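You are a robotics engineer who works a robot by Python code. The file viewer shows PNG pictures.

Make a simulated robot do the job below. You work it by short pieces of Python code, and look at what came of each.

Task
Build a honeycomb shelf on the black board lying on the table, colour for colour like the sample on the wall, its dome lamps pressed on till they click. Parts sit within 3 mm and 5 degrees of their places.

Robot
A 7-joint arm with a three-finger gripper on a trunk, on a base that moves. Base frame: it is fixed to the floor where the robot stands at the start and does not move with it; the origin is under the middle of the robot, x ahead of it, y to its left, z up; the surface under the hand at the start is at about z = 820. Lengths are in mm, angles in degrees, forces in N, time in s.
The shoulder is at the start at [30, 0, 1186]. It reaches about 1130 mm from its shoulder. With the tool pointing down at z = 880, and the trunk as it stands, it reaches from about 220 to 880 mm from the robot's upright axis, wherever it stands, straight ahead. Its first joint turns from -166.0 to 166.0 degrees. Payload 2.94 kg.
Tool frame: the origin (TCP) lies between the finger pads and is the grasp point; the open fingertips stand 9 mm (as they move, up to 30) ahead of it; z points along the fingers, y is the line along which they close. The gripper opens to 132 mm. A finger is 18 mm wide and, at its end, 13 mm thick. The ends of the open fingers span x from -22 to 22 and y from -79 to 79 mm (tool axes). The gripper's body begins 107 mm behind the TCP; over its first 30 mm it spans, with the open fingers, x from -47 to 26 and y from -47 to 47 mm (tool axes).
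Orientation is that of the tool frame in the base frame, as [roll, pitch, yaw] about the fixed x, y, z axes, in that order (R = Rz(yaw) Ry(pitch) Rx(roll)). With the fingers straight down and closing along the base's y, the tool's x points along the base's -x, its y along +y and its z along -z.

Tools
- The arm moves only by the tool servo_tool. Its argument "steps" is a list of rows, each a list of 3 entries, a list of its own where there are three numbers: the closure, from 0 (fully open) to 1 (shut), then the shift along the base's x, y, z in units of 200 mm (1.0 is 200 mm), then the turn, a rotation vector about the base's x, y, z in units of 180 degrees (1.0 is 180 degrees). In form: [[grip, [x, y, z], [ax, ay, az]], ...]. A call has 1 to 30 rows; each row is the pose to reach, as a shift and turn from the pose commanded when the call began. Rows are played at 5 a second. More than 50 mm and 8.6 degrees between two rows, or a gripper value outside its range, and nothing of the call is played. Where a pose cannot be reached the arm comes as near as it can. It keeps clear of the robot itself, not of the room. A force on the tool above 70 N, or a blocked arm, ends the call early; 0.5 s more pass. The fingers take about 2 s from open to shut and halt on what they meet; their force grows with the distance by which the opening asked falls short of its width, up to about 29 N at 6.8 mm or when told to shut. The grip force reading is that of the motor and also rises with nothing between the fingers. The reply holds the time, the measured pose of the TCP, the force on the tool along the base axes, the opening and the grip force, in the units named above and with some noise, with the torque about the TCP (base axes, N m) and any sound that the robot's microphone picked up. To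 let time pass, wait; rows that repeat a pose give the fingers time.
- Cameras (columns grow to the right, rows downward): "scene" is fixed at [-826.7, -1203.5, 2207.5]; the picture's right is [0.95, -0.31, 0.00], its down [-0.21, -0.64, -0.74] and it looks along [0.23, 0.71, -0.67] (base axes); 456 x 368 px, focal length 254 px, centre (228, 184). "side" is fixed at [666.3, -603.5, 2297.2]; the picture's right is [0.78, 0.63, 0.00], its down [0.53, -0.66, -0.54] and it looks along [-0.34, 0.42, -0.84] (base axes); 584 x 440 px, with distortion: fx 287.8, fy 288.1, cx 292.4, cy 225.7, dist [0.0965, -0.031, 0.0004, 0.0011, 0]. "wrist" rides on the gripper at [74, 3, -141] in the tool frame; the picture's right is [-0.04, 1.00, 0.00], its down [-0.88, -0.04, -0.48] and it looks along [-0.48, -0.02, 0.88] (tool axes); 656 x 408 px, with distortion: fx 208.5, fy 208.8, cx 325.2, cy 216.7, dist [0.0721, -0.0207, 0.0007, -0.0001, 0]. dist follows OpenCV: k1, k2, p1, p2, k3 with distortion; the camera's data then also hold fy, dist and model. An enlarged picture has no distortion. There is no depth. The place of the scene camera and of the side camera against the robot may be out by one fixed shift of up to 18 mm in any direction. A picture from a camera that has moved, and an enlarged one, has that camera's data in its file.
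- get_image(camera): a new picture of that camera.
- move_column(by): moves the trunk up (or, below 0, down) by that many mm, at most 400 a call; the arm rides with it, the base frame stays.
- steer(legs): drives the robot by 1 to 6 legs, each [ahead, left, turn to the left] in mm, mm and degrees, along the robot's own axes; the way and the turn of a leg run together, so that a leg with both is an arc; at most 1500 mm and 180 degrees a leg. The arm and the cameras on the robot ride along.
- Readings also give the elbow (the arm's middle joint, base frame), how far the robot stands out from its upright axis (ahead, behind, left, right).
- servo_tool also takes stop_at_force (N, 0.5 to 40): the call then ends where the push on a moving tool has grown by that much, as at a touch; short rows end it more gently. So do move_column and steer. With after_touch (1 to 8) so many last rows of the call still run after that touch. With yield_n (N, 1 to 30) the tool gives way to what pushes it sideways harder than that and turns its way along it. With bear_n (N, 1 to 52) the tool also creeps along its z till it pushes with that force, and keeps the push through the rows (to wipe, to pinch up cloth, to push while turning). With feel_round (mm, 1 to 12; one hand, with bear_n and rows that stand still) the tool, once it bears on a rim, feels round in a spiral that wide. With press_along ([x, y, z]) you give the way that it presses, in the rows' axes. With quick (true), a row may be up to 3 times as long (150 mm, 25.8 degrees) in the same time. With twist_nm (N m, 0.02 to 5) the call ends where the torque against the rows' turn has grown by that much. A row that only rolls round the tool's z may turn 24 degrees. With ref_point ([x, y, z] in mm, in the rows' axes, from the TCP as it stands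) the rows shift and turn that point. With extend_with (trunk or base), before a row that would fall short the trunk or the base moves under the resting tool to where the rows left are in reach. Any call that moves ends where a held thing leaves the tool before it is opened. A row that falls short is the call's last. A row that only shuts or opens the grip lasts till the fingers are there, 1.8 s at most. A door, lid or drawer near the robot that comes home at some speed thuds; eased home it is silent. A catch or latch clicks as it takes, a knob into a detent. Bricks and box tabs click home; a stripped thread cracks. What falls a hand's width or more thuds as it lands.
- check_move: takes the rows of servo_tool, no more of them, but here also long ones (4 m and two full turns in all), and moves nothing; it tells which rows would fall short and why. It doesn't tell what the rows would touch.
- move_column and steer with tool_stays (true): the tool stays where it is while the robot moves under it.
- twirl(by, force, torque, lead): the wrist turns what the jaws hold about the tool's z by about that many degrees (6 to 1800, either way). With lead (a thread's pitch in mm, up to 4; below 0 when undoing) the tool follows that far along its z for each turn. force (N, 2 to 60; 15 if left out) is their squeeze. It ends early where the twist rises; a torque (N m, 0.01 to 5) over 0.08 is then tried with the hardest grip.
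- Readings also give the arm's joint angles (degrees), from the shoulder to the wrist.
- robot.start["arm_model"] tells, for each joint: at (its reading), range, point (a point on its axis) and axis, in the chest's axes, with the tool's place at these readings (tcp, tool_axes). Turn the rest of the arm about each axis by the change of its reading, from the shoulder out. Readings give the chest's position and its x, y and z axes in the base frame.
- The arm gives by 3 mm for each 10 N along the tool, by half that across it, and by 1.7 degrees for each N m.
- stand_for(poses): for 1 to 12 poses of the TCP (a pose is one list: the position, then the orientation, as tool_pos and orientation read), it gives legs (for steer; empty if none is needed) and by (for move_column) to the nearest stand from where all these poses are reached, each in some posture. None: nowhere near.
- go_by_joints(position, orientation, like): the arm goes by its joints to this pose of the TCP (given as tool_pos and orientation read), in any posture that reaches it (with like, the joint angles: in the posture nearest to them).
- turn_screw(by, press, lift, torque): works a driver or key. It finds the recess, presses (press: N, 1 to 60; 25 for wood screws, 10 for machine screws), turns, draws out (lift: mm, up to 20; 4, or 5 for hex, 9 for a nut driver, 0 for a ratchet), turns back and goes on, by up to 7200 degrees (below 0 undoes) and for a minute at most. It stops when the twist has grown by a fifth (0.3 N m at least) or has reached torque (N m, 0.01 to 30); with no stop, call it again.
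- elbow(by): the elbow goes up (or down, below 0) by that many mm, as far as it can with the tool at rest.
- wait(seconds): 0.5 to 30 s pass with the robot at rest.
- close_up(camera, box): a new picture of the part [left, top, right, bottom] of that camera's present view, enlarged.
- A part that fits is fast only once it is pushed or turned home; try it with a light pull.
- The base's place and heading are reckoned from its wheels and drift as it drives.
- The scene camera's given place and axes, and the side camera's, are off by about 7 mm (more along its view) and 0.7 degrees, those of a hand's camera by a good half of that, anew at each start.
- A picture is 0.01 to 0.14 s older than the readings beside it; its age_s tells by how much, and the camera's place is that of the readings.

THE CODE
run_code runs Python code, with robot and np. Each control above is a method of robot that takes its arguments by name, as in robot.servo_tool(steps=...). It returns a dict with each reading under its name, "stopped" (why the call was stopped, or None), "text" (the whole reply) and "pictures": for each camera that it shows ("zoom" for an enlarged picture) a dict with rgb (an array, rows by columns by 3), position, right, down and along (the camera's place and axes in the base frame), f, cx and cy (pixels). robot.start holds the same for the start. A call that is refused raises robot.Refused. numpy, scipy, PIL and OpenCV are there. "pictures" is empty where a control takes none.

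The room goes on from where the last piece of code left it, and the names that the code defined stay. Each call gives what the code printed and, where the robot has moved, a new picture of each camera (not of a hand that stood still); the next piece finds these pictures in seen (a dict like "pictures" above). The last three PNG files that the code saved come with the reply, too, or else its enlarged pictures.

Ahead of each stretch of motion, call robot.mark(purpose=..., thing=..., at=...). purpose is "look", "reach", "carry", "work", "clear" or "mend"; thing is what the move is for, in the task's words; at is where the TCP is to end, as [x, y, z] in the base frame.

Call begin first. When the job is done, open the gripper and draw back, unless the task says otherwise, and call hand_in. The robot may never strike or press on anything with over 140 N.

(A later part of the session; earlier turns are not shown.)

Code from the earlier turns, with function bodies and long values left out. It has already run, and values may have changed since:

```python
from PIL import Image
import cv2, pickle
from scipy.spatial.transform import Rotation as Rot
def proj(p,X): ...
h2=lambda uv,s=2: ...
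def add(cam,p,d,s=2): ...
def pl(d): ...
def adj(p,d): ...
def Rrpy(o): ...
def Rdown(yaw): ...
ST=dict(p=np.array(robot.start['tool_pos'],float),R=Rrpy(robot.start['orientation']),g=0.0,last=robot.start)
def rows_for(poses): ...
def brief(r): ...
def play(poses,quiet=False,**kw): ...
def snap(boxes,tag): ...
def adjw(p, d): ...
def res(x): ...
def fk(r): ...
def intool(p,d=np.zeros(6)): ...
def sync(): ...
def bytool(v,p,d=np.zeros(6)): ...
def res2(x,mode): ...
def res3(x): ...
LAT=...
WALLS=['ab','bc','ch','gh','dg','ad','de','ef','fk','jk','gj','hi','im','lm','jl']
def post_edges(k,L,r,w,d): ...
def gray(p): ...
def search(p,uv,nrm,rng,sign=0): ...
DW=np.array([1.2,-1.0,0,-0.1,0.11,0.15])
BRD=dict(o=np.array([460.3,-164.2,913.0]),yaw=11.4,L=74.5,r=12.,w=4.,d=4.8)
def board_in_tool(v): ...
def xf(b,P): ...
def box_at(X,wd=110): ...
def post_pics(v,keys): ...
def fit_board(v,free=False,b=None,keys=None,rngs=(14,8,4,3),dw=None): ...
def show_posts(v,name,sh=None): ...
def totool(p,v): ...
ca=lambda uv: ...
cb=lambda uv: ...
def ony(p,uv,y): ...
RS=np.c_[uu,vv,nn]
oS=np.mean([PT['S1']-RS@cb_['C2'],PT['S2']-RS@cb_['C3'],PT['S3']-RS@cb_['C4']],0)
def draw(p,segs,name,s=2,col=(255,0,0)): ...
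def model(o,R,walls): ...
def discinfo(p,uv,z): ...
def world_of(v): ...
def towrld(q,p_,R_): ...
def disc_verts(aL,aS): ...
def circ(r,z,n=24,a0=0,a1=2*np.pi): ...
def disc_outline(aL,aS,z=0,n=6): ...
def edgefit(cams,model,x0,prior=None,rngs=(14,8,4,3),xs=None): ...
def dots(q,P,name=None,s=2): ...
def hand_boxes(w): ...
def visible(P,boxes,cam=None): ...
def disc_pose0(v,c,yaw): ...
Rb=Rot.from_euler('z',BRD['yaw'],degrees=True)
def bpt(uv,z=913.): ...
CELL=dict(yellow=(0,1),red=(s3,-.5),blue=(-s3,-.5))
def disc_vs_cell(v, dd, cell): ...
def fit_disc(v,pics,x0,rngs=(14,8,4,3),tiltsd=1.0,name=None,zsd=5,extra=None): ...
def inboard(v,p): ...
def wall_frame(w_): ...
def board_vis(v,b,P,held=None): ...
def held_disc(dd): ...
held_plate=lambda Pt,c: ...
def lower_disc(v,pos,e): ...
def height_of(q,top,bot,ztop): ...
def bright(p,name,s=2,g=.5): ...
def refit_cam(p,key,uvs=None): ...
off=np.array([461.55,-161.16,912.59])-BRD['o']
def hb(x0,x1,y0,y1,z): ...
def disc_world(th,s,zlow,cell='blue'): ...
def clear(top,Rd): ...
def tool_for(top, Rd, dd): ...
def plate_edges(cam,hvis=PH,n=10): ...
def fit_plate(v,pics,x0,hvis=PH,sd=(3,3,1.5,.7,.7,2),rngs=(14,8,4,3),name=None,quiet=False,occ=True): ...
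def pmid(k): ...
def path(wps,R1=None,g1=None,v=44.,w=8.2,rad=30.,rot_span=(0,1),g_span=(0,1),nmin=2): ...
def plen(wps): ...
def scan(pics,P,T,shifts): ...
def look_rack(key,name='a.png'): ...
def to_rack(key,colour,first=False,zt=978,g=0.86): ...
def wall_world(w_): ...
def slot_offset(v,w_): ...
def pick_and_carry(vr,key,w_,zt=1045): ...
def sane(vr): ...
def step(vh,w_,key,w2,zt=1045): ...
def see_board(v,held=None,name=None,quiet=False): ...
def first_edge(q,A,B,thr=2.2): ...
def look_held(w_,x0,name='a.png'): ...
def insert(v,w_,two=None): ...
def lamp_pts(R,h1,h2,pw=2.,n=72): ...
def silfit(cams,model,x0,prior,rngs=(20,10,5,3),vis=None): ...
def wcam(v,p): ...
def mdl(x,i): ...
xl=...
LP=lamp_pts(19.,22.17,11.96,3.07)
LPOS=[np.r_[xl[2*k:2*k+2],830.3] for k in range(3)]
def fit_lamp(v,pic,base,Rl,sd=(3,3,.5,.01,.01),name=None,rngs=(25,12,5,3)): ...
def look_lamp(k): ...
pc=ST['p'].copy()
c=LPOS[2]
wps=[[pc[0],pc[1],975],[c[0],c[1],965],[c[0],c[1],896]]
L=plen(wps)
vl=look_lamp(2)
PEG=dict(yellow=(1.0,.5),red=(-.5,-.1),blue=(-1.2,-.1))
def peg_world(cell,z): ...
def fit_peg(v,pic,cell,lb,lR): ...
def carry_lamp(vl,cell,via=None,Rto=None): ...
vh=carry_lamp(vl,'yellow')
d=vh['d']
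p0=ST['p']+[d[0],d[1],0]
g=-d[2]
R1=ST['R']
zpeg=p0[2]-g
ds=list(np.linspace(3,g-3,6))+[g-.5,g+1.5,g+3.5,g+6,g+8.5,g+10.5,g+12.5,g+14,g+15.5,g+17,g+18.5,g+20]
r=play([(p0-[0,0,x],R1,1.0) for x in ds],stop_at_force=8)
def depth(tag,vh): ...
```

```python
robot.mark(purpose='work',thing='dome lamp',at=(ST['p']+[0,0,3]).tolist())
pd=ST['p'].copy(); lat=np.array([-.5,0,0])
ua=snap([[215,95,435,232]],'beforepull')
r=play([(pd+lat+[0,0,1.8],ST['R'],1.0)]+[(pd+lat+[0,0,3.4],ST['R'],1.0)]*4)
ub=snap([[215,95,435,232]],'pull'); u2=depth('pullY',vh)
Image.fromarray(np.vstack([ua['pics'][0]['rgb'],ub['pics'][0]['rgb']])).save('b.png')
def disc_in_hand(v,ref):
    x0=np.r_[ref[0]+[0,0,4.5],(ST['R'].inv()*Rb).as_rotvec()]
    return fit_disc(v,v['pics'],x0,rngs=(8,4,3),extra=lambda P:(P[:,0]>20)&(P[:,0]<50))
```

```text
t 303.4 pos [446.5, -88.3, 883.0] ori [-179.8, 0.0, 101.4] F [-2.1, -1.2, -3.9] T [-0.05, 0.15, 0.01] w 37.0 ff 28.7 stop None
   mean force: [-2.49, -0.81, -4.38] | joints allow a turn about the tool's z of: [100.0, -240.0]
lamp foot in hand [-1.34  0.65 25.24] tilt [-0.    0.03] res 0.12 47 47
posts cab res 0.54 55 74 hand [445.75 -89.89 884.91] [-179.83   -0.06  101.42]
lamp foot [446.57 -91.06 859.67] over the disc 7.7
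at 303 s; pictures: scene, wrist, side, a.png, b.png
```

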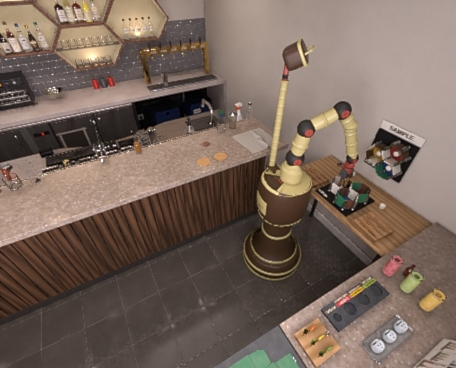

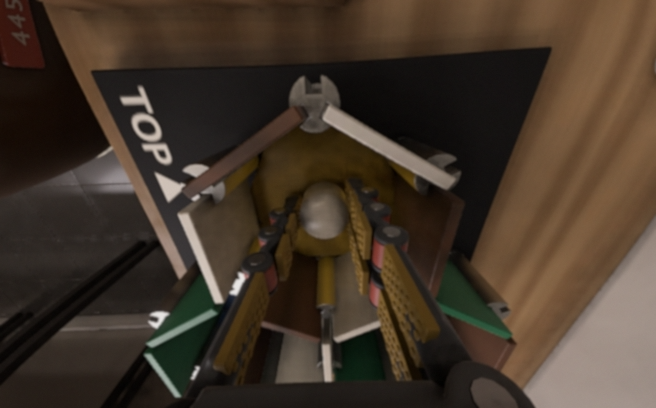

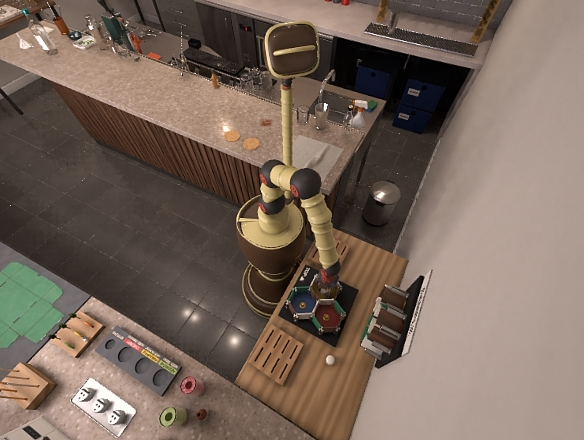

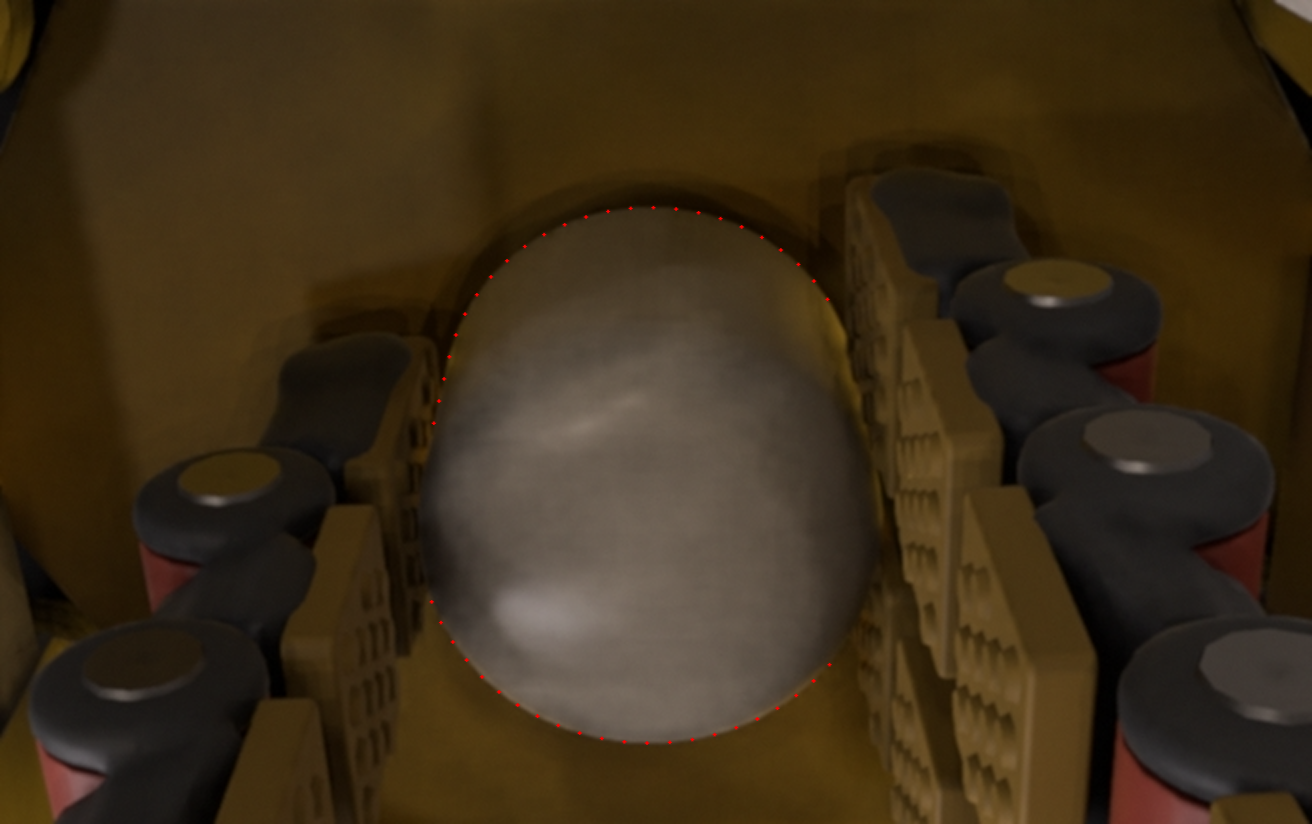

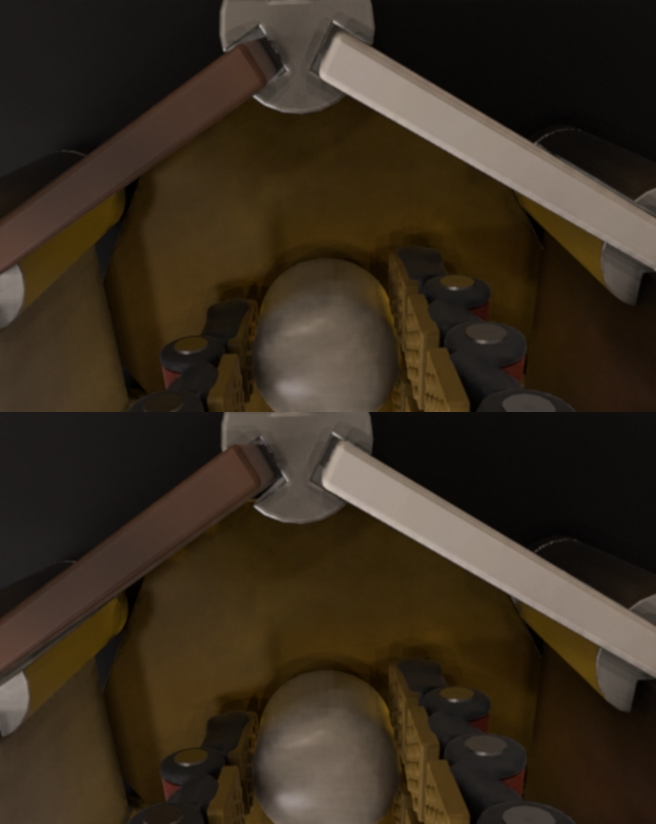

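```python
oSw=oS-off; SP=[]
for k in LAT:
    for z in np.arange(-66,1,6): SP.append(circ(12,z,12)[0]+np.r_[np.array(LAT[k])*74.5,0])
for w_ in WALLS:
    m,R=wall_frame(w_); SP.append(m+np.array([[a,b_,z] for a in np.linspace(-32,32,9) for b_ in(-3,3) for z in np.linspace(-60,20,9)])@R.T)
SP.append(np.array([[a,b_,z] for a in np.linspace(-154,215,30) for b_ in np.linspace(-134,173,30) for z in(-66,-81)]))
SP=oSw+np.concatenate(SP)@RS.T
def boxd(P,lo,hi): return np.linalg.norm(np.maximum(np.maximum(np.array(lo)-P,P-np.array(hi)),0),axis=1)
def segd(P,a,b_):
    t=np.clip((P-a)@(b_-a)/((b_-a)@(b_-a)),0,1); return np.linalg.norm(P-a-t[:,None]*(b_-a),axis=1)
def gap(p,R):
    wr=p+R.apply([0,0,-268]); u0=Rb.inv().apply(p); WL=Rb.apply(np.array([[751,u0[1]+a,z] for a in np.linspace(-150,150,31) for z in np.linspace(840,1250,42)]))
    out=[]
    for S_ in(SP,WL):
        P=R.inv().apply(S_-p); dirn=np.array([30,0,wr[2]])-wr; dirn=dirn/np.linalg.norm(dirn)*.8+[0,0,.6]
        out.append(min(boxd(P,(-28,-49,-175),(28,49,-105)).min(),boxd(P,(-50,-22,-150),(0,22,-105)).min(),boxd(P,(30,-16,-175),(92,22,-125)).min(),boxd(P,(-25,-56,-110),(25,56,21)).min(),
            (segd(P,np.array([0,0,-170.]),np.array([0,0,-268.]))-47).min(),(segd(S_,wr,wr+dirn*200)-50).min()))
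    return out
def uvz(u_,v_,z): return Rb.apply([u_,v_,z])
Rlean=Rot.from_rotvec(Rb.apply([1,0,0])*np.radians(-11))*Rdown(101.4); print(Rlean.as_euler('xyz',degrees=True))
lRl=Rlean.inv(); wantL=np.array([-.4,.4,9])+lRl.apply([0,0,-18]); g1=LPOS[1]-Rlean.apply(wantL); print(wantL,g1,Rb.inv().apply(g1),gap(g1,Rlean),gap(g1+[0,0,42],Rlean))
pc=pd+lat; keep=dict(ST); ST['p']=pc.copy()
gu=Rb.inv().apply(g1)
wps=[[pc[0],pc[1],975],uvz(545,-85,968),uvz(gu[0],gu[1]+4,925),g1+[0,0,42]]
psL=path(wps,Rlean,0.58,rad=[20,40,15],rot_span=(.2,.62),g_span=(.25,.8)); print(len(psL)); print(np.array([gap(p,R) for p,R,g in psL]).T.round(0)); print(np.array([Rb.inv().apply(p) for p,R,g in psL]).T.round(0))
print(robot.check_move(steps=rows_for(psL+[(g1,Rlean,.6)]))['text']); ST.update(keep)
```

```text
[180.   11.  101.4]
[ 3.03  0.4  26.67] [690.    57.77 857.06] [687.8  -79.76 857.06] [np.float64(13.119993168737484), np.float64(7.196647683632058)] [np.float64(7.603062566925637), np.float64(7.196647683632058)]
13
[[186. 182. 179. 168. 133.  99.  69.  48.  29.  24.   6.   7.   8.]
 [276. 276. 276. 265. 231. 196. 159. 119.  79.  39.  12.   7.   7.]]
[[ 419.  419.  419.  430.  464.  499.  536.  576.  616.  656.  683.  688.  688.]
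 [-176. -176. -176. -168. -144. -119. -100.  -87.  -80.  -78.  -77.  -79.  -80.]
 [ 888.  907.  937.  971.  972.  970.  965.  957.  946.  935.  922.  905.  899.]]
every row is in reach
at 303 s; pictures: scene, wrist, side
```

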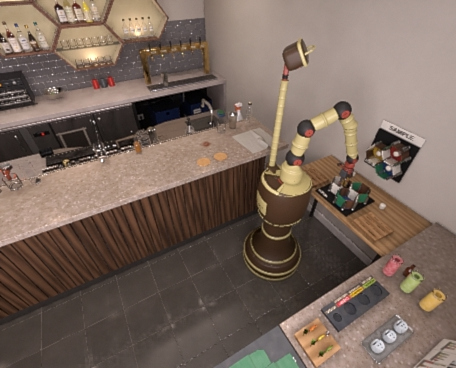

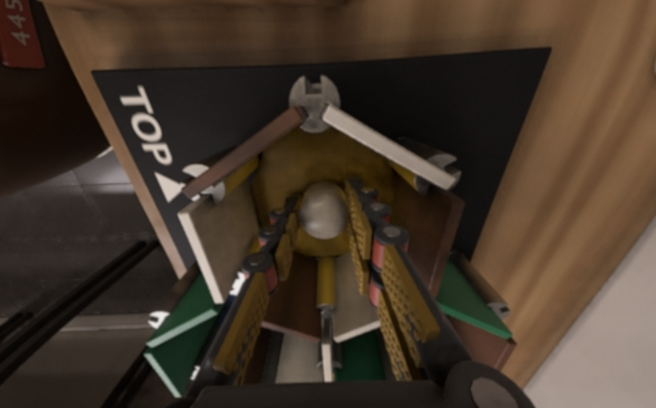

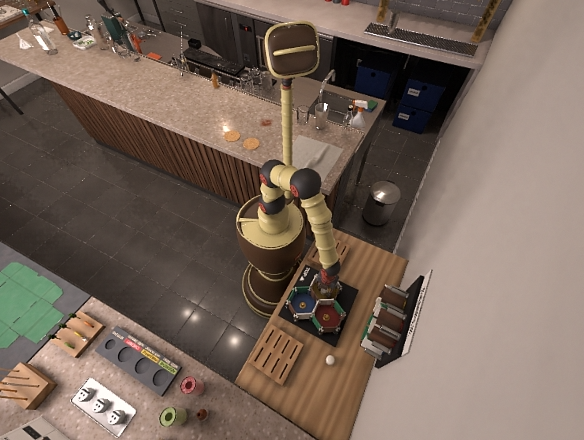

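```python
def gap(p,R):
    wr=p+R.apply([0,0,-268]); u0=Rb.inv().apply(p); WL=Rb.apply(np.array([[751,u0[1]+a,z] for a in np.linspace(-150,150,61) for z in np.linspace(840,1250,83)]))
    out=[]
    for S_ in(SP,WL):
        P=R.inv().apply(S_-p); dirn=np.array([30,0,wr[2]])-wr; dirn=dirn/np.linalg.norm(dirn)*.8+[0,0,.6]
        out.append(min(boxd(P,(-28,-49,-175),(28,49,-105)).min(),boxd(P,(-50,-22,-150),(0,22,-105)).min(),boxd(P,(30,-16,-175),(92,22,-125)).min(),boxd(P,(-24,0,-110),(24,53,21)).min(),boxd(P,(-12,-53,-110),(12,0,21)).min(),
            (segd(P,np.array([0,0,-170.]),np.array([0,0,-268.]))-47).min(),(segd(S_,wr,wr+dirn*200)-50).min()))
    return out
def leaned(yaw,ln): return Rdown(yaw)*Rot.from_euler('y',-ln,degrees=True)
print((leaned(101.4,11)*Rlean.inv()).magnitude())
for yaw in(116,131,146,161,176):
    row=[]
    for ln in(10,13,16):
        R=leaned(yaw,ln); wn=np.array([-.4,.4,9])+R.inv().apply([0,0,-18]); g_=LPOS[1]-R.apply(wn); row.append(np.round(np.r_[gap(g_,R),gap(g_+[0,0,42],R)]).tolist())
    print(yaw,row)
```

```text
3.108012608937941e-17
116 [[23.0, 6.0, 20.0, 6.0], [25.0, 6.0, 23.0, 6.0], [28.0, 6.0, 27.0, 5.0]]
131 [[19.0, 5.0, 18.0, 5.0], [24.0, 5.0, 24.0, 5.0], [29.0, 5.0, 29.0, 4.0]]
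146 [[17.0, 8.0, 13.0, 8.0], [27.0, 8.0, 23.0, 8.0], [33.0, 7.0, 33.0, 7.0]]
161 [[11.0, 14.0, 7.0, 15.0], [23.0, 14.0, 17.0, 14.0], [36.0, 14.0, 27.0, 14.0]]
176 [[3.0, 24.0, 0.0, 25.0], [14.0, 24.0, 9.0, 24.0], [23.0, 24.0, 17.0, 24.0]]
at 303 s; pictures: none, as the robot has not moved
```

```python
OWN=[]
for k in LAT:
    for z in np.arange(-60,1,4): OWN.append(circ(12,z,24)[0]+np.r_[np.array(LAT[k])*74.5,0])
for w_ in WALLS:
    m,R=wall_frame(w_); OWN.append(m+np.array([[a,b_,z] for a in np.linspace(-32,32,22) for b_ in(-4,4) for z in np.linspace(-60,20,21)])@R.T)
OWN=BRD['o']+Rb.apply(np.concatenate(OWN))
def cellgap(p,R,w):
    P=R.inv().apply(OWN-p); h=w/2; out=[]
    for (z0,z1,t) in((4,21,15),(-16,4,22),(-40,-16,25),(-66,-40,28),(-110,-66,max(28,47-h))):
        out+=[boxd(P,(-23,h,z0),(23,h+t,z1)).min(),boxd(P,(-11,-h-t,z0),(11,-h,z1)).min()]
    return min(out)
Rlean=leaned(160,13.5); wantL=np.array([-.4,.4,9])+Rlean.inv().apply([0,0,-18]); g1=LPOS[1]-Rlean.apply(wantL)
for yaw in(131,141,151,160,171):
    R=leaned(yaw,13.5); print(yaw,[round(cellgap(peg_world('red',857)-R.apply(wantL),R,w),1) for w in(38,46)],end='; ')
pc=pd+lat; keep=dict(ST); ST['p']=pc.copy(); gu=Rb.inv().apply(g1)
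wps=[[pc[0],pc[1],975],uvz(560,-85,968),uvz(gu[0]-4,gu[1]+3,922),g1+[0,0,42]]
mk=lambda:path(wps,Rlean,0.6,rad=[20,40,15],rot_span=(.2,.8),g_span=(.25,.8))
psL=mk(); G=np.array([gap(p,R) for p,R,g in psL]); print(len(psL)); print(G.T.round(0),[round(cellgap(p,R,48)) for p,R,g in psL])
print(robot.check_move(steps=rows_for(psL+[(g1,Rlean,.6)]))['text']); ST.update(keep)
if G.min()>11:
    r=play([(pc+[0,0,1.2],ST['R'],1.0),(pc-[0,0,.6],ST['R'],1.0),(pc-[0,0,.6],ST['R'],1.0)])
    robot.mark(purpose='clear',thing='dome lamp',at=[pc[0],pc[1],975]); play([(ST['p'],ST['R'],0.645)])
    robot.mark(purpose='reach',thing='dome lamp',at=g1.tolist()); r=play(mk()); vl=look_lamp(1)
```

```text
131 [np.float64(1.8), np.float64(0.0)]; 141 [np.float64(3.9), np.float64(0.7)]; 151 [np.float64(6.8), np.float64(4.2)]; 160 [np.float64(4.6), np.float64(2.7)]; 171 [np.float64(1.4), np.float64(0.0)]; 17
[[186. 185. 184. 182. 177. 150. 124. 103.  87.  66.  53.  38.  27.  23.  19.  19.  19.]
 [279. 279. 279. 279. 274. 245. 216. 189. 161. 133. 105.  79.  51.  29.  17.  14.  13.]] [8, 9, 11, 14, 20, 19, 19, 15, 22, 46, 71, 98, 123, 142, 150, 150, 150]
every row is in reach
t 304.1 pos [446.1, -88.3, 883.4] ori [-179.9, 0.1, 101.4] F [-5.1, -0.4, 2.1] T [-0.05, 0.11, 0.0] w 37.0 ff 28.6 stop None
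   joints allow a turn about the tool's z of: [100.0, -240.0]
t 305.5 pos [446.0, -88.0, 883.8] ori [-179.9, 0.1, 101.4] F [0.2, 0.3, 0.2] T [0.02, -0.04, 0.01] w 46.7 ff 0.1 stop None
   mean force: [-1.19, -0.68, 0.64] | joints allow a turn about the tool's z of: [100.0, -240.0]
t 309.5 pos [689.5, 58.9, 897.4] ori [-179.9, 13.7, 160.1] F [0.0, -0.1, -0.8] T [-0.01, 0.01, 0.0] w 52.5 ff 0.0 stop None
   joints allow a turn about the tool's z of: [130.0, -210.0]
lamp foot in hand [16.42  0.69 66.3 ] tilt [-0.  0.] res 0.13 70 70
at 310 s; pictures: scene, wrist, side, a.png
```

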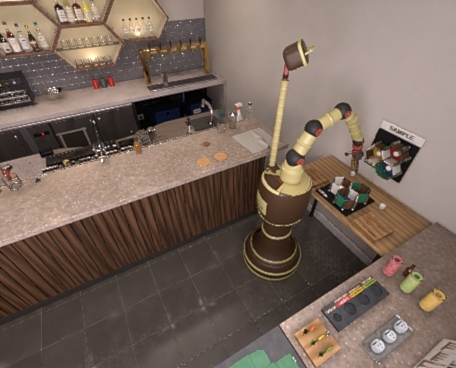

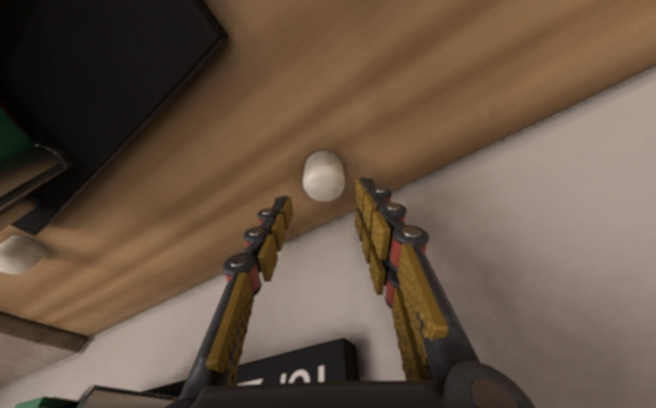

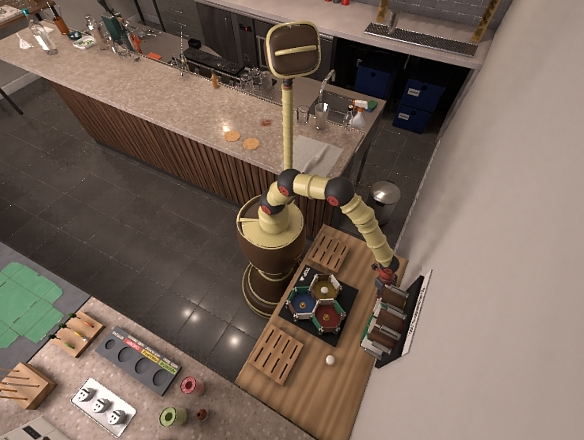

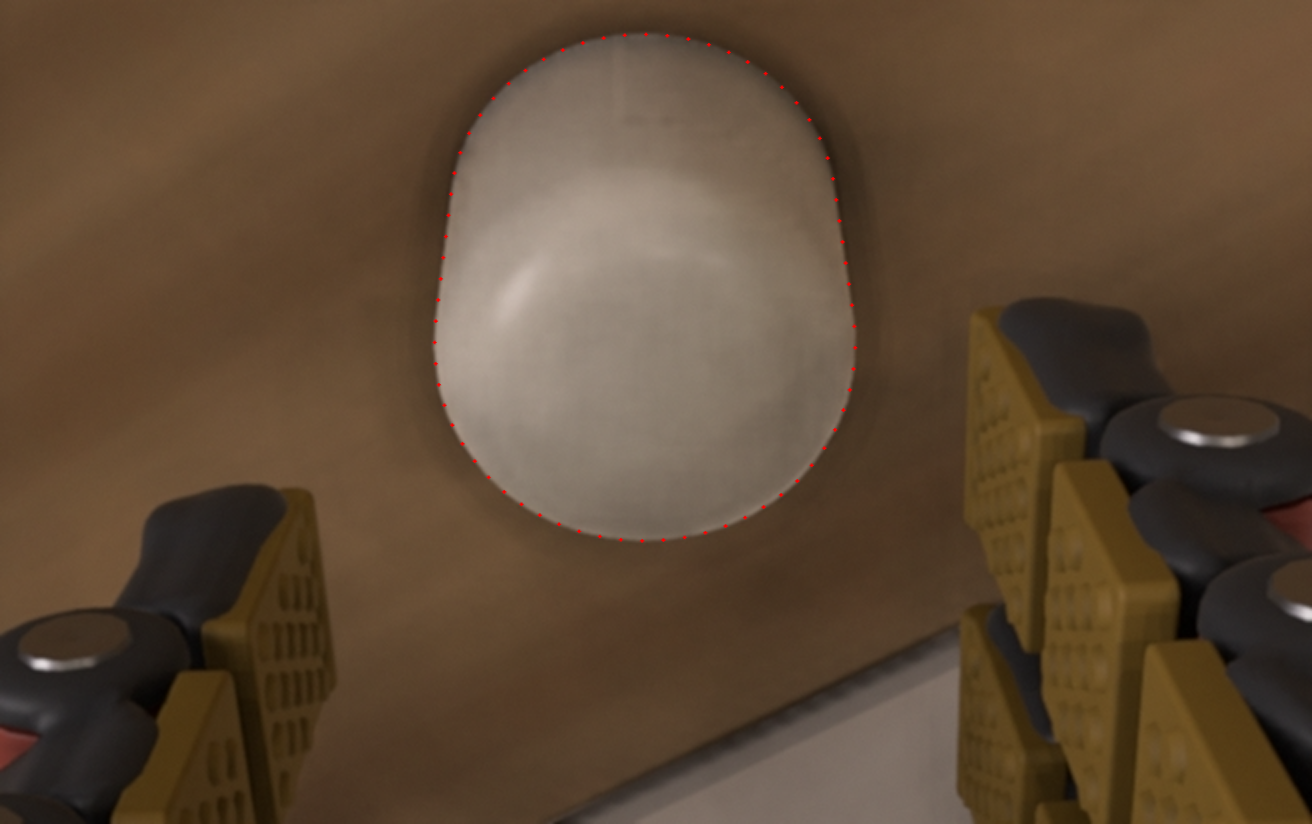

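```python
def carry_lamp(vl,cell,want,via,Rto,rads,rot=(.3,.85),tsd=.5):
    lb,lR=vl['l']; R1=ST['R']; tgt=ST['p']+R1.apply(lb-want); h=peg_world(cell,900)-Rto.apply(want)
    keep=dict(ST); ST['p']=tgt.copy(); ST['g']=1.0
    ps=path(via(tgt)+[[h[0],h[1],985],h],Rto,1.0,rad=rads,rot_span=rot); ST.update(keep)
    G=np.array([gap(p,R) for p,R,g in ps]); LG=[round(np.linalg.norm(OWN-(p+R.apply(want)),axis=1).min()-19) for p,R,g in ps]; print(G.T.round(0),[round(cellgap(p,R,38)) for p,R,g in ps],LG)
    assert G.min()>11 and min(LG)>-8
    r=play(path([tgt+[0,0,22],tgt],R1,0.64,v=16,rad=8)+[(tgt,R1,1.0)])
    assert 33<r['gripper_width']<40 and r['finger_force']>15
    robot.mark(purpose='carry',thing='dome lamp',at=(h-[0,0,44]).tolist())
    r=play(ps)
    v=snap([[0,0,656,408],[245,140,405,240]],'hoverL'+cell); lb,lR=v['l']=fit_lamp(v,v['pics'][1],want,lR,sd=(1.5,1,.5,tsd,tsd),rngs=(12,5,3))
    see_board(v,lambda Pt,c:visible(Pt,[((-22,24),(-20,20),(-10,30))])); v['peg']=fit_peg(v,v['pics'][1],cell,lb,lR); Image.fromarray(v['lim']).save('a.png')
    Rw=world_of(v)[1]; v['d']=Rw.apply(v['peg']-lb); print('peg top from lamp foot (base axes)',v['d'],'lamp axis',np.degrees(Rw.apply(lR.apply([0,0,1]))[:2])); return v
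vh=carry_lamp(vl,'red',wantL,lambda t:[t+[0,0,45],uvz(560,-80,985)],leaned(152,13.5),[25,40,22],rot=(.4,.85),tsd=2)
```

```text
[[ 29.  25.  27.  31.  49.  65.  78.  92. 102. 114. 119. 126. 129. 131.]
 [ 16.  16.  28.  58.  94. 128. 154. 171. 185. 200. 213. 215. 215. 215.]] [145, 148, 141, 119, 92, 66, 43, 33, 29, 26, 25, 18, 16, 14] [181, 180, 169, 140, 107, 75, 47, 30, 11, 12, 38, 41, 41, 41]
t 311.4 pos [687.6, 57.7, 855.0] ori [180.0, 13.5, 160.1] F [0.4, 0.8, 0.5] T [0.0, 0.02, 0.01] w 37.3 ff 28.9 stop None
   joints allow a turn about the tool's z of: [130.0, -210.0]
t 315.1 pos [530.5, -185.2, 925.4] ori [-179.9, 13.8, 152.1] F [-0.5, -0.6, 0.1] T [0.0, 0.0, 0.0] w 37.3 ff 28.6 stop None
   joints allow a turn about the tool's z of: [150.0, -190.0]
lamp foot in hand [ 4.85  0.25 25.79] tilt [-0.14 -0.78] res 0.18 42 44
posts gjc res 0.40 30 39 hand [ 531.27 -187.45  926.11] [179.99  13.53 152.22]
peg against the cell [-0.34  0.33] res 0.56 46 53
peg top from lamp foot (base axes) [ -2.04   0.13 -27.9 ] lamp axis [-0.78  0.26]
at 315 s; pictures: scene, wrist, side, a.png
```

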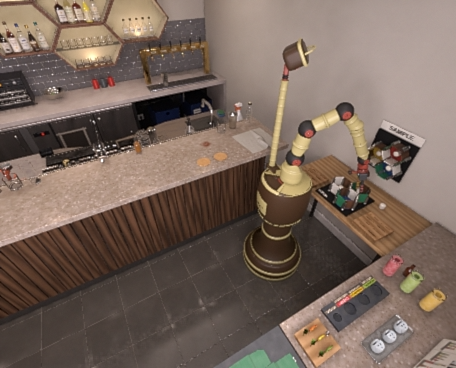

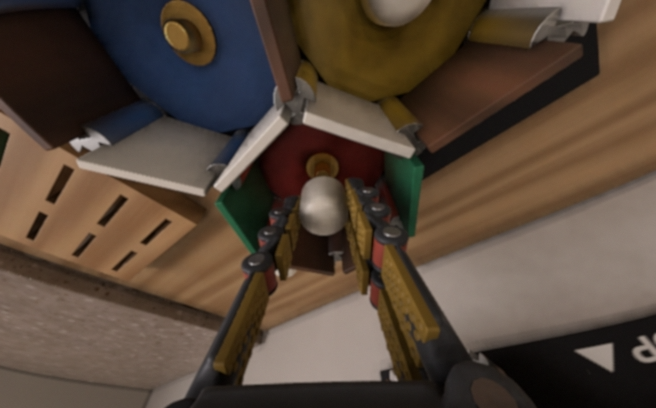

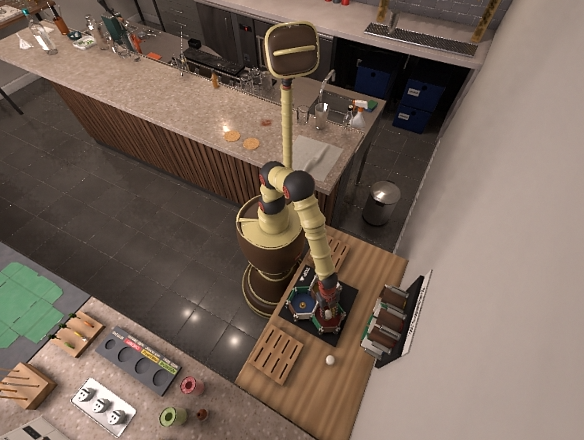

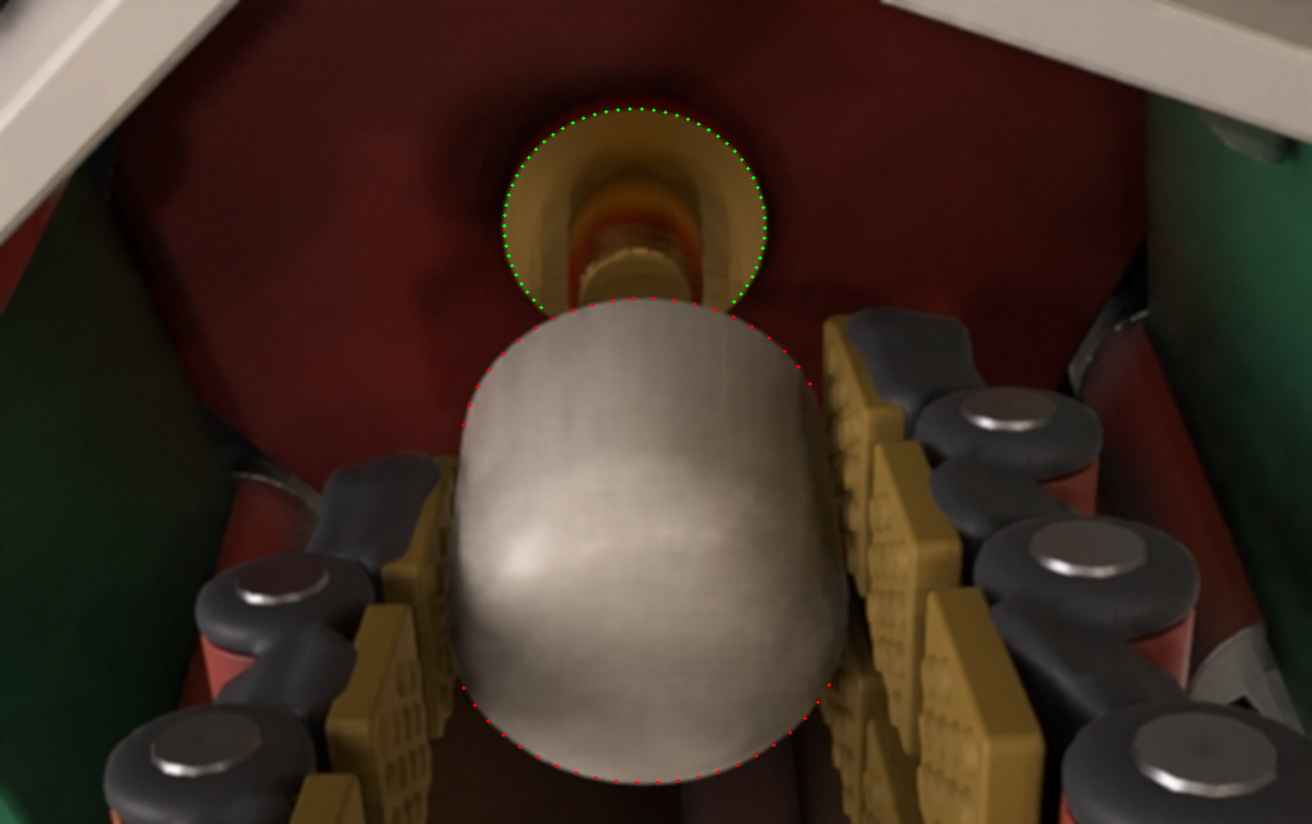

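```python
def press_lamp(vh,tag):
    ST['p']=world_of(vh)[0]; d=vh['d']; p0=ST['p']+[d[0],d[1],0]; g=-d[2]; R1=ST['R']
    ds=list(np.linspace(3,g-3,6))+[g-.5,g+1.5,g+3.5,g+6,g+8.5,g+10.5,g+12.5,g+14,g+15.5,g+17,g+18.5,g+20]
    r=play([(p0-[0,0,x],R1,1.0) for x in ds],stop_at_force=9); ST['p']=np.r_[p0[:2],r['tool_pos'][2]]; ST['R']=R1
    return depth(tag,vh),r
u,r=press_lamp(vh,'onR')
def pull(r):
    robot.mark(purpose='work',thing='dome lamp',at=(ST['p']+[0,0,3]).tolist())
    pd=ST['p']+np.r_[np.clip(np.array(r['ft_force'][:2])*.15,-1,1),0]; up_=1.9+.3*max(r['ft_force'][2],0)
    ua=snap([[215,105,435,242]],'beforepull')
    r=play([(pd+[0,0,up_*.55],ST['R'],1.0)]+[(pd+[0,0,up_],ST['R'],1.0)]*3)
    ub=snap([[215,105,435,242]],'pull'); Image.fromarray(np.vstack([ua['pics'][0]['rgb'],ub['pics'][0]['rgb']])).save('b.png'); return pd,r
if 'snap' in r['text']: pd,r=pull(r)
```

```text
t 319.4 pos [527.9, -185.1, 883.7] ori [180.0, 13.8, 152.0] F [0.5, -0.1, 2.2] T [-0.03, -0.03, -0.03] w 36.7 ff 28.7 stop stopped in row 18: the force on the tool changed by as much as was asked; the commanded pose now lies on the row's line, as far along as the tool got
   joints allow a turn about the tool's z of: [150.0, -200.0] | heard: snap | stopped in row 18: the force on the tool changed by as much as was asked; the commanded pose now lies on the row's line, as far along as the tool got
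lamp foot in hand [ 4.7   0.23 25.84] tilt [-0.15 -0.06] res 0.23 34 38
Traceback (most recent call last):
  File "code53", line 23, in see_board
    x,e,n1,n=edgefit(cams,mdl,np.zeros(6),prior=pr,rngs=(20,12,6))
             ~~~~~~~^^^^^^^^^^^^^^^^^^^^^^^^^^^^^^^^^^^^^^^^^^^^^^
  File "code28", line 32, in edgefit
    so=least_squares(g,x,x_scale=xs if xs is not None else 1.); x=so.x
  File "code28", line 30, in g
    r=f(z); r=np.sign(r)*fs*np.sqrt(np.log1p((r/fs)**2))
  File "code28", line 27, in f
    return np.concatenate(r)
           ~~~~~~~~~~~~~~^^^
ValueError: need at least one array to concatenate
at 319 s; pictures: scene, wrist, side, a.png
```

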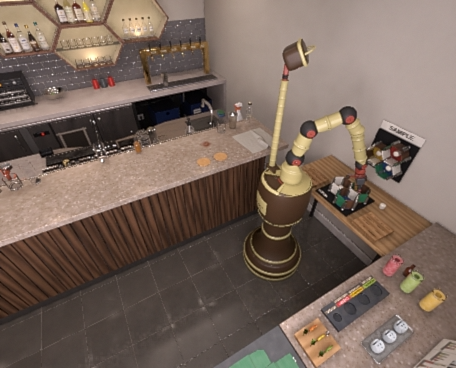

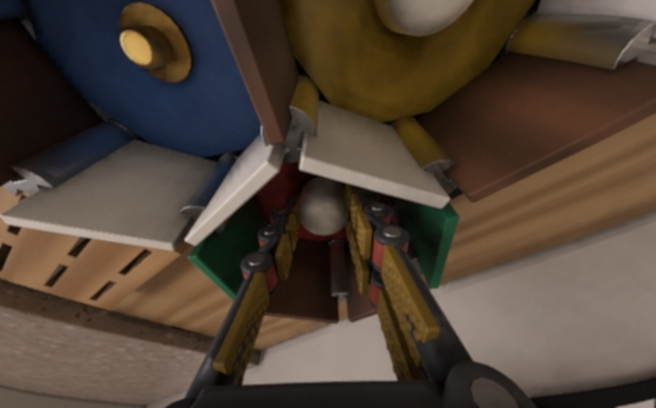

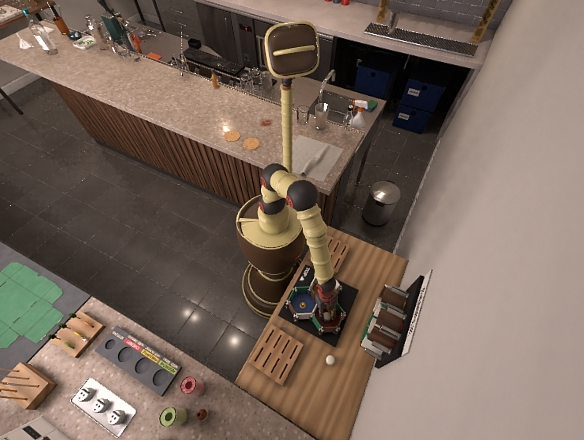

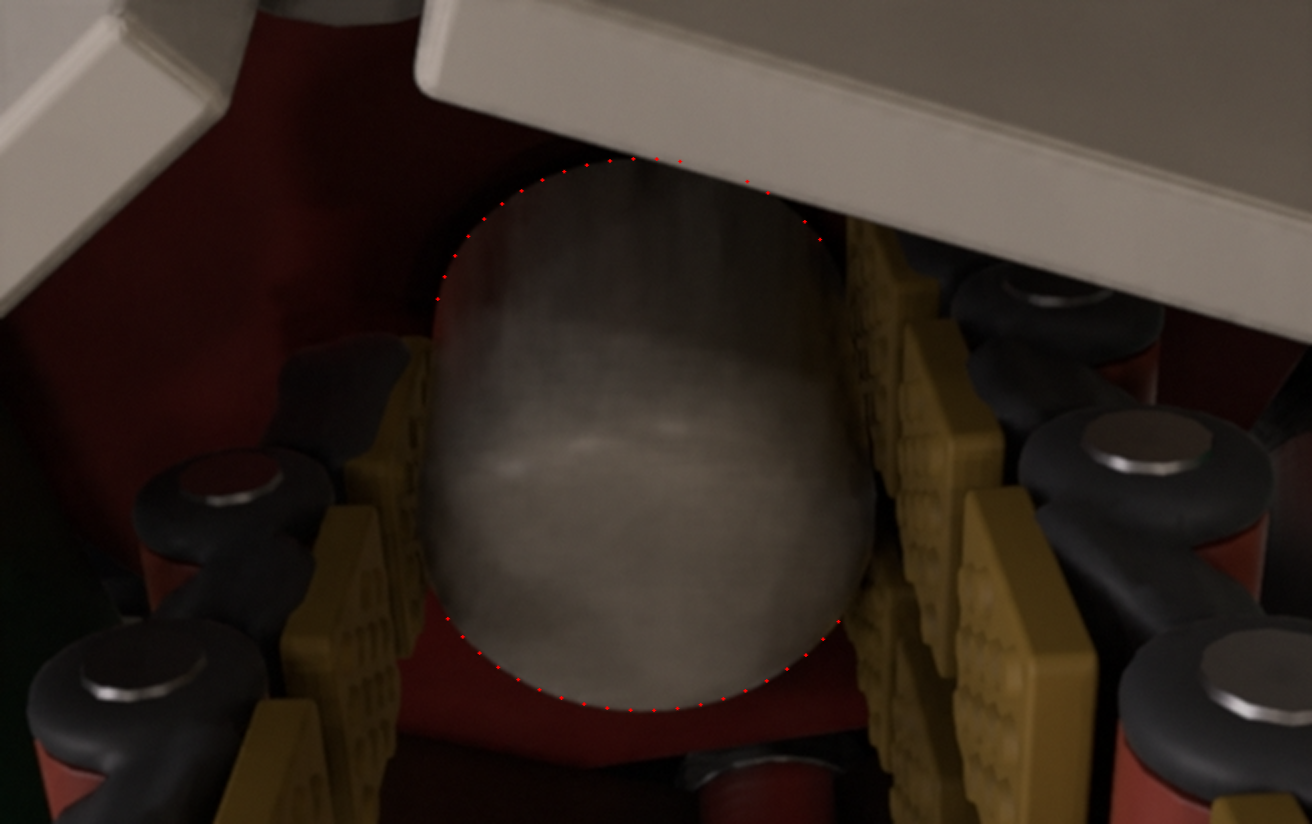

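```python
def pull(r):
    robot.mark(purpose='work',thing='dome lamp',at=(ST['p']+[0,0,3]).tolist())
    pd=ST['p']+np.r_[np.clip(np.array(r['ft_force'][:2])*.15,-1,1),0]; up_=2.2+.3*max(r['ft_force'][2],0)
    ua=snap([[255,185,395,272]],'beforepull')
    r=play([(pd+[0,0,up_*.55],ST['R'],1.0)]+[(pd+[0,0,up_],ST['R'],1.0)]*4)
    ub=snap([[255,185,395,272]],'pull'); Image.fromarray((np.clip((np.vstack([ua['pics'][0]['rgb'],ub['pics'][0]['rgb']])/255.)**.6,0,1)*255).astype(np.uint8)).save('b.png'); return pd,r
pd,r=pull(ST['last'])
```

```text
t 320.5 pos [527.3, -184.5, 885.4] ori [-179.9, 13.8, 152.1] F [0.2, 0.3, -2.5] T [-0.01, -0.04, -0.04] w 36.7 ff 28.9 stop None
   mean force: [0.59, -0.2, -2.74] | joints allow a turn about the tool's z of: [150.0, -200.0]
at 321 s; pictures: scene, wrist, side, b.png
```

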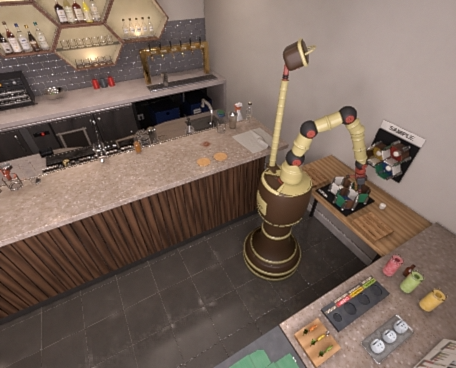

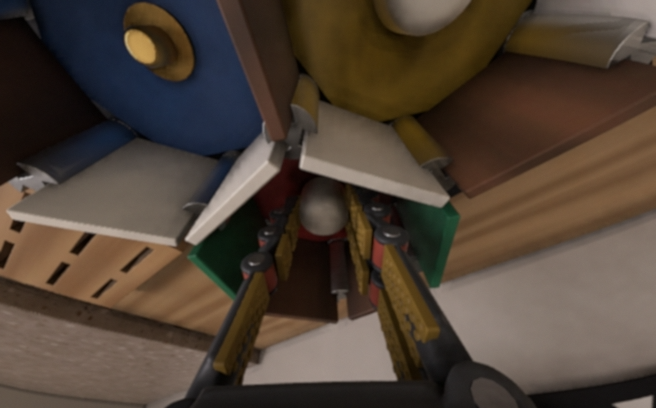

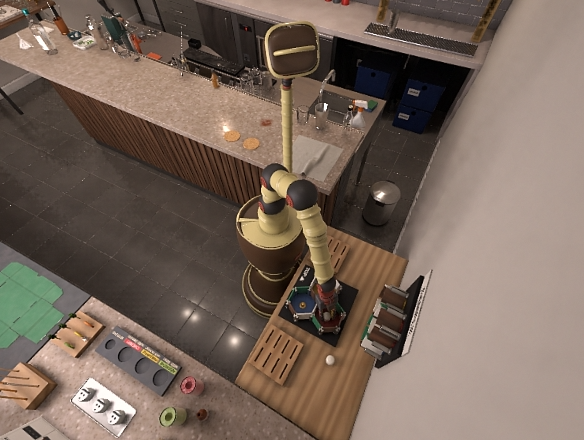

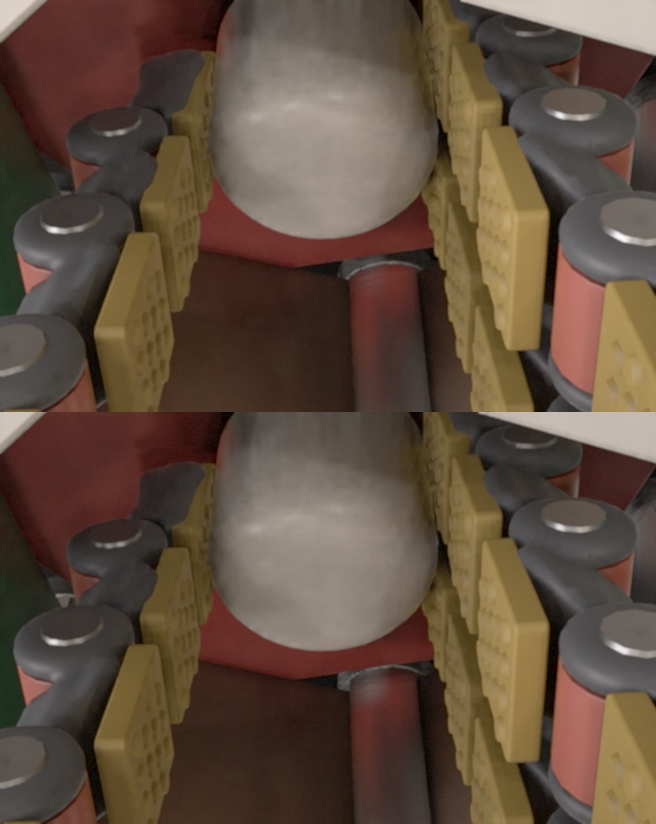

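```python
def set_back(pd):
    play([(pd+[0,0,1.2],ST['R'],1.0),(pd-[0,0,.6],ST['R'],1.0),(pd-[0,0,.6],ST['R'],1.0)])
    robot.mark(purpose='clear',thing='dome lamp',at=[pd[0],pd[1],975]); play([(ST['p'],ST['R'],0.66)])
c=LPOS[0]; wps=[[pd[0],pd[1],980],[c[0],c[1],972],[c[0],c[1],896]]
mk=lambda:path(wps,Rdown(161.4),0.58,rad=[20,28],rot_span=(.22,.85),g_span=(.3,.85))
keep=dict(ST); ST['p']=pd.copy(); ps=mk(); ST.update(keep); G=np.array([gap(p,R) for p,R,g in ps]); CG=[round(cellgap(p,R,46)) for p,R,g in ps]; print(G.T.round(0),CG)
assert G.min()>15 and min(CG)>2
set_back(pd); robot.mark(purpose='reach',thing='dome lamp',at=[c[0],c[1],855]); r=play(mk()); vl=look_lamp(0)
```

```text
[[136. 132. 125. 110.  91.  72.  55.  45.  48.  49.  49.]
 [214. 214. 214. 205. 186. 167. 149. 127. 123. 123. 123.]] [5, 8, 13, 26, 22, 19, 41, 72, 68, 66, 66]
t 321.4 pos [527.8, -185.8, 883.9] ori [180.0, 13.8, 152.0] F [0.1, 0.1, 2.5] T [0.02, 0.0, -0.02] w 36.7 ff 28.8 stop None
   joints allow a turn about the tool's z of: [150.0, -200.0]
t 322.2 pos [526.7, -185.0, 882.8] ori [-179.9, 13.7, 152.0] F [-0.1, 0.7, -0.5] T [0.0, 0.02, 0.0] w 44.9 ff 0.0 stop None
   mean force: [0.7, -0.49, 0.72] | joints allow a turn about the tool's z of: [150.0, -200.0]
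t 325.0 pos [649.9, -327.1, 895.5] ori [180.0, 0.3, 161.6] F [0.1, 0.1, -1.0] T [0.0, -0.01, -0.03] w 54.8 ff 0.0 stop None
   joints allow a turn about the tool's z of: [180.0, -160.0]
lamp foot in hand [-2.67  1.57 65.16] tilt [-0.  0.] res 0.18 67 70
at 325 s; pictures: scene, wrist, side, a.png
```

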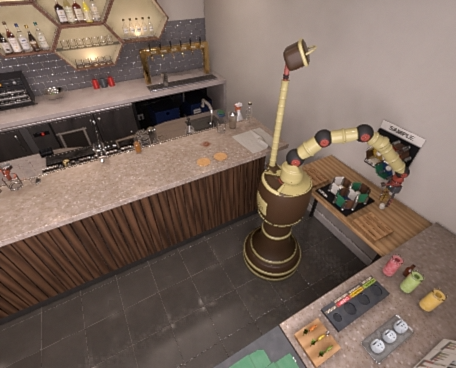

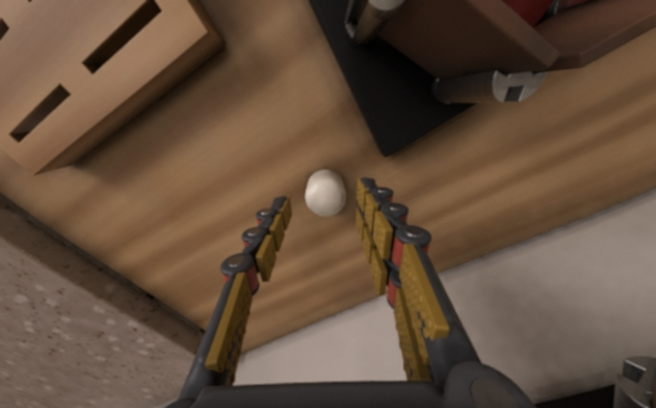

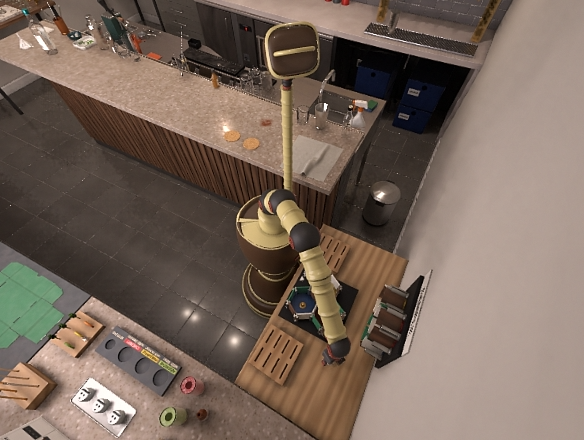

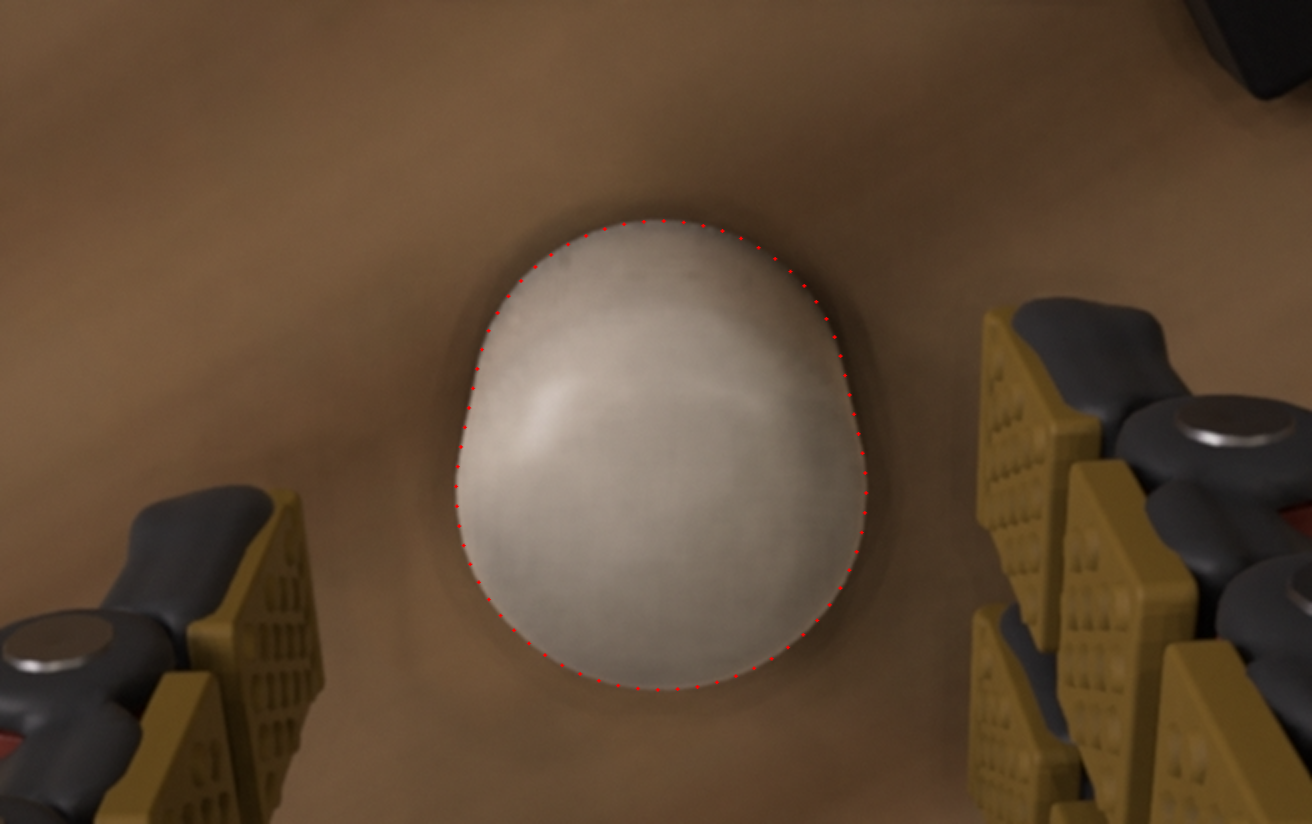

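```python
vh=carry_lamp(vl,'blue',np.array([-.4,.4,25.]),lambda t:[np.r_[t[:2],987]],Rdown(161.4),[38,22])
```

```text
[[ 49.  47.  47.  44.  52.  81. 112. 144. 178. 213. 243. 247. 249. 249.]
 [121. 121. 121. 121. 139. 173. 207. 242. 276. 311. 341. 344. 344. 344.]] [67, 67, 70, 76, 66, 40, 32, 32, 32, 31, 30, 21, 18, 17] [98, 97, 97, 97, 81, 47, 18, 11, 9, 17, 40, 40, 40, 40]
t 327.2 pos [653.5, -325.0, 853.8] ori [179.7, -0.1, 161.6] F [-0.3, 0.3, 0.1] T [-0.01, 0.0, 0.0] w 36.6 ff 29.0 stop None
   joints allow a turn about the tool's z of: [180.0, -160.0]
t 330.3 pos [400.7, -211.5, 924.7] ori [179.7, -0.1, 161.6] F [-0.3, 0.3, 0.1] T [0.01, -0.01, -0.04] w 36.6 ff 28.3 stop None
   joints allow a turn about the tool's z of: [180.0, -160.0]
lamp foot in hand [-0.63  0.15 25.01] tilt [-0.3   0.12] res 0.13 43 43
posts dcaef res 0.57 83 121 hand [ 400.5  -211.74  924.91] [179.67  -0.05 161.58]
peg against the cell [-0.88 -0.46] res 0.28 32 32
peg top from lamp foot (base axes) [  2.46  -2.44 -27.9 ] lamp axis [ 0.07 -0.03]
at 330 s; pictures: scene, wrist, side, a.png
```

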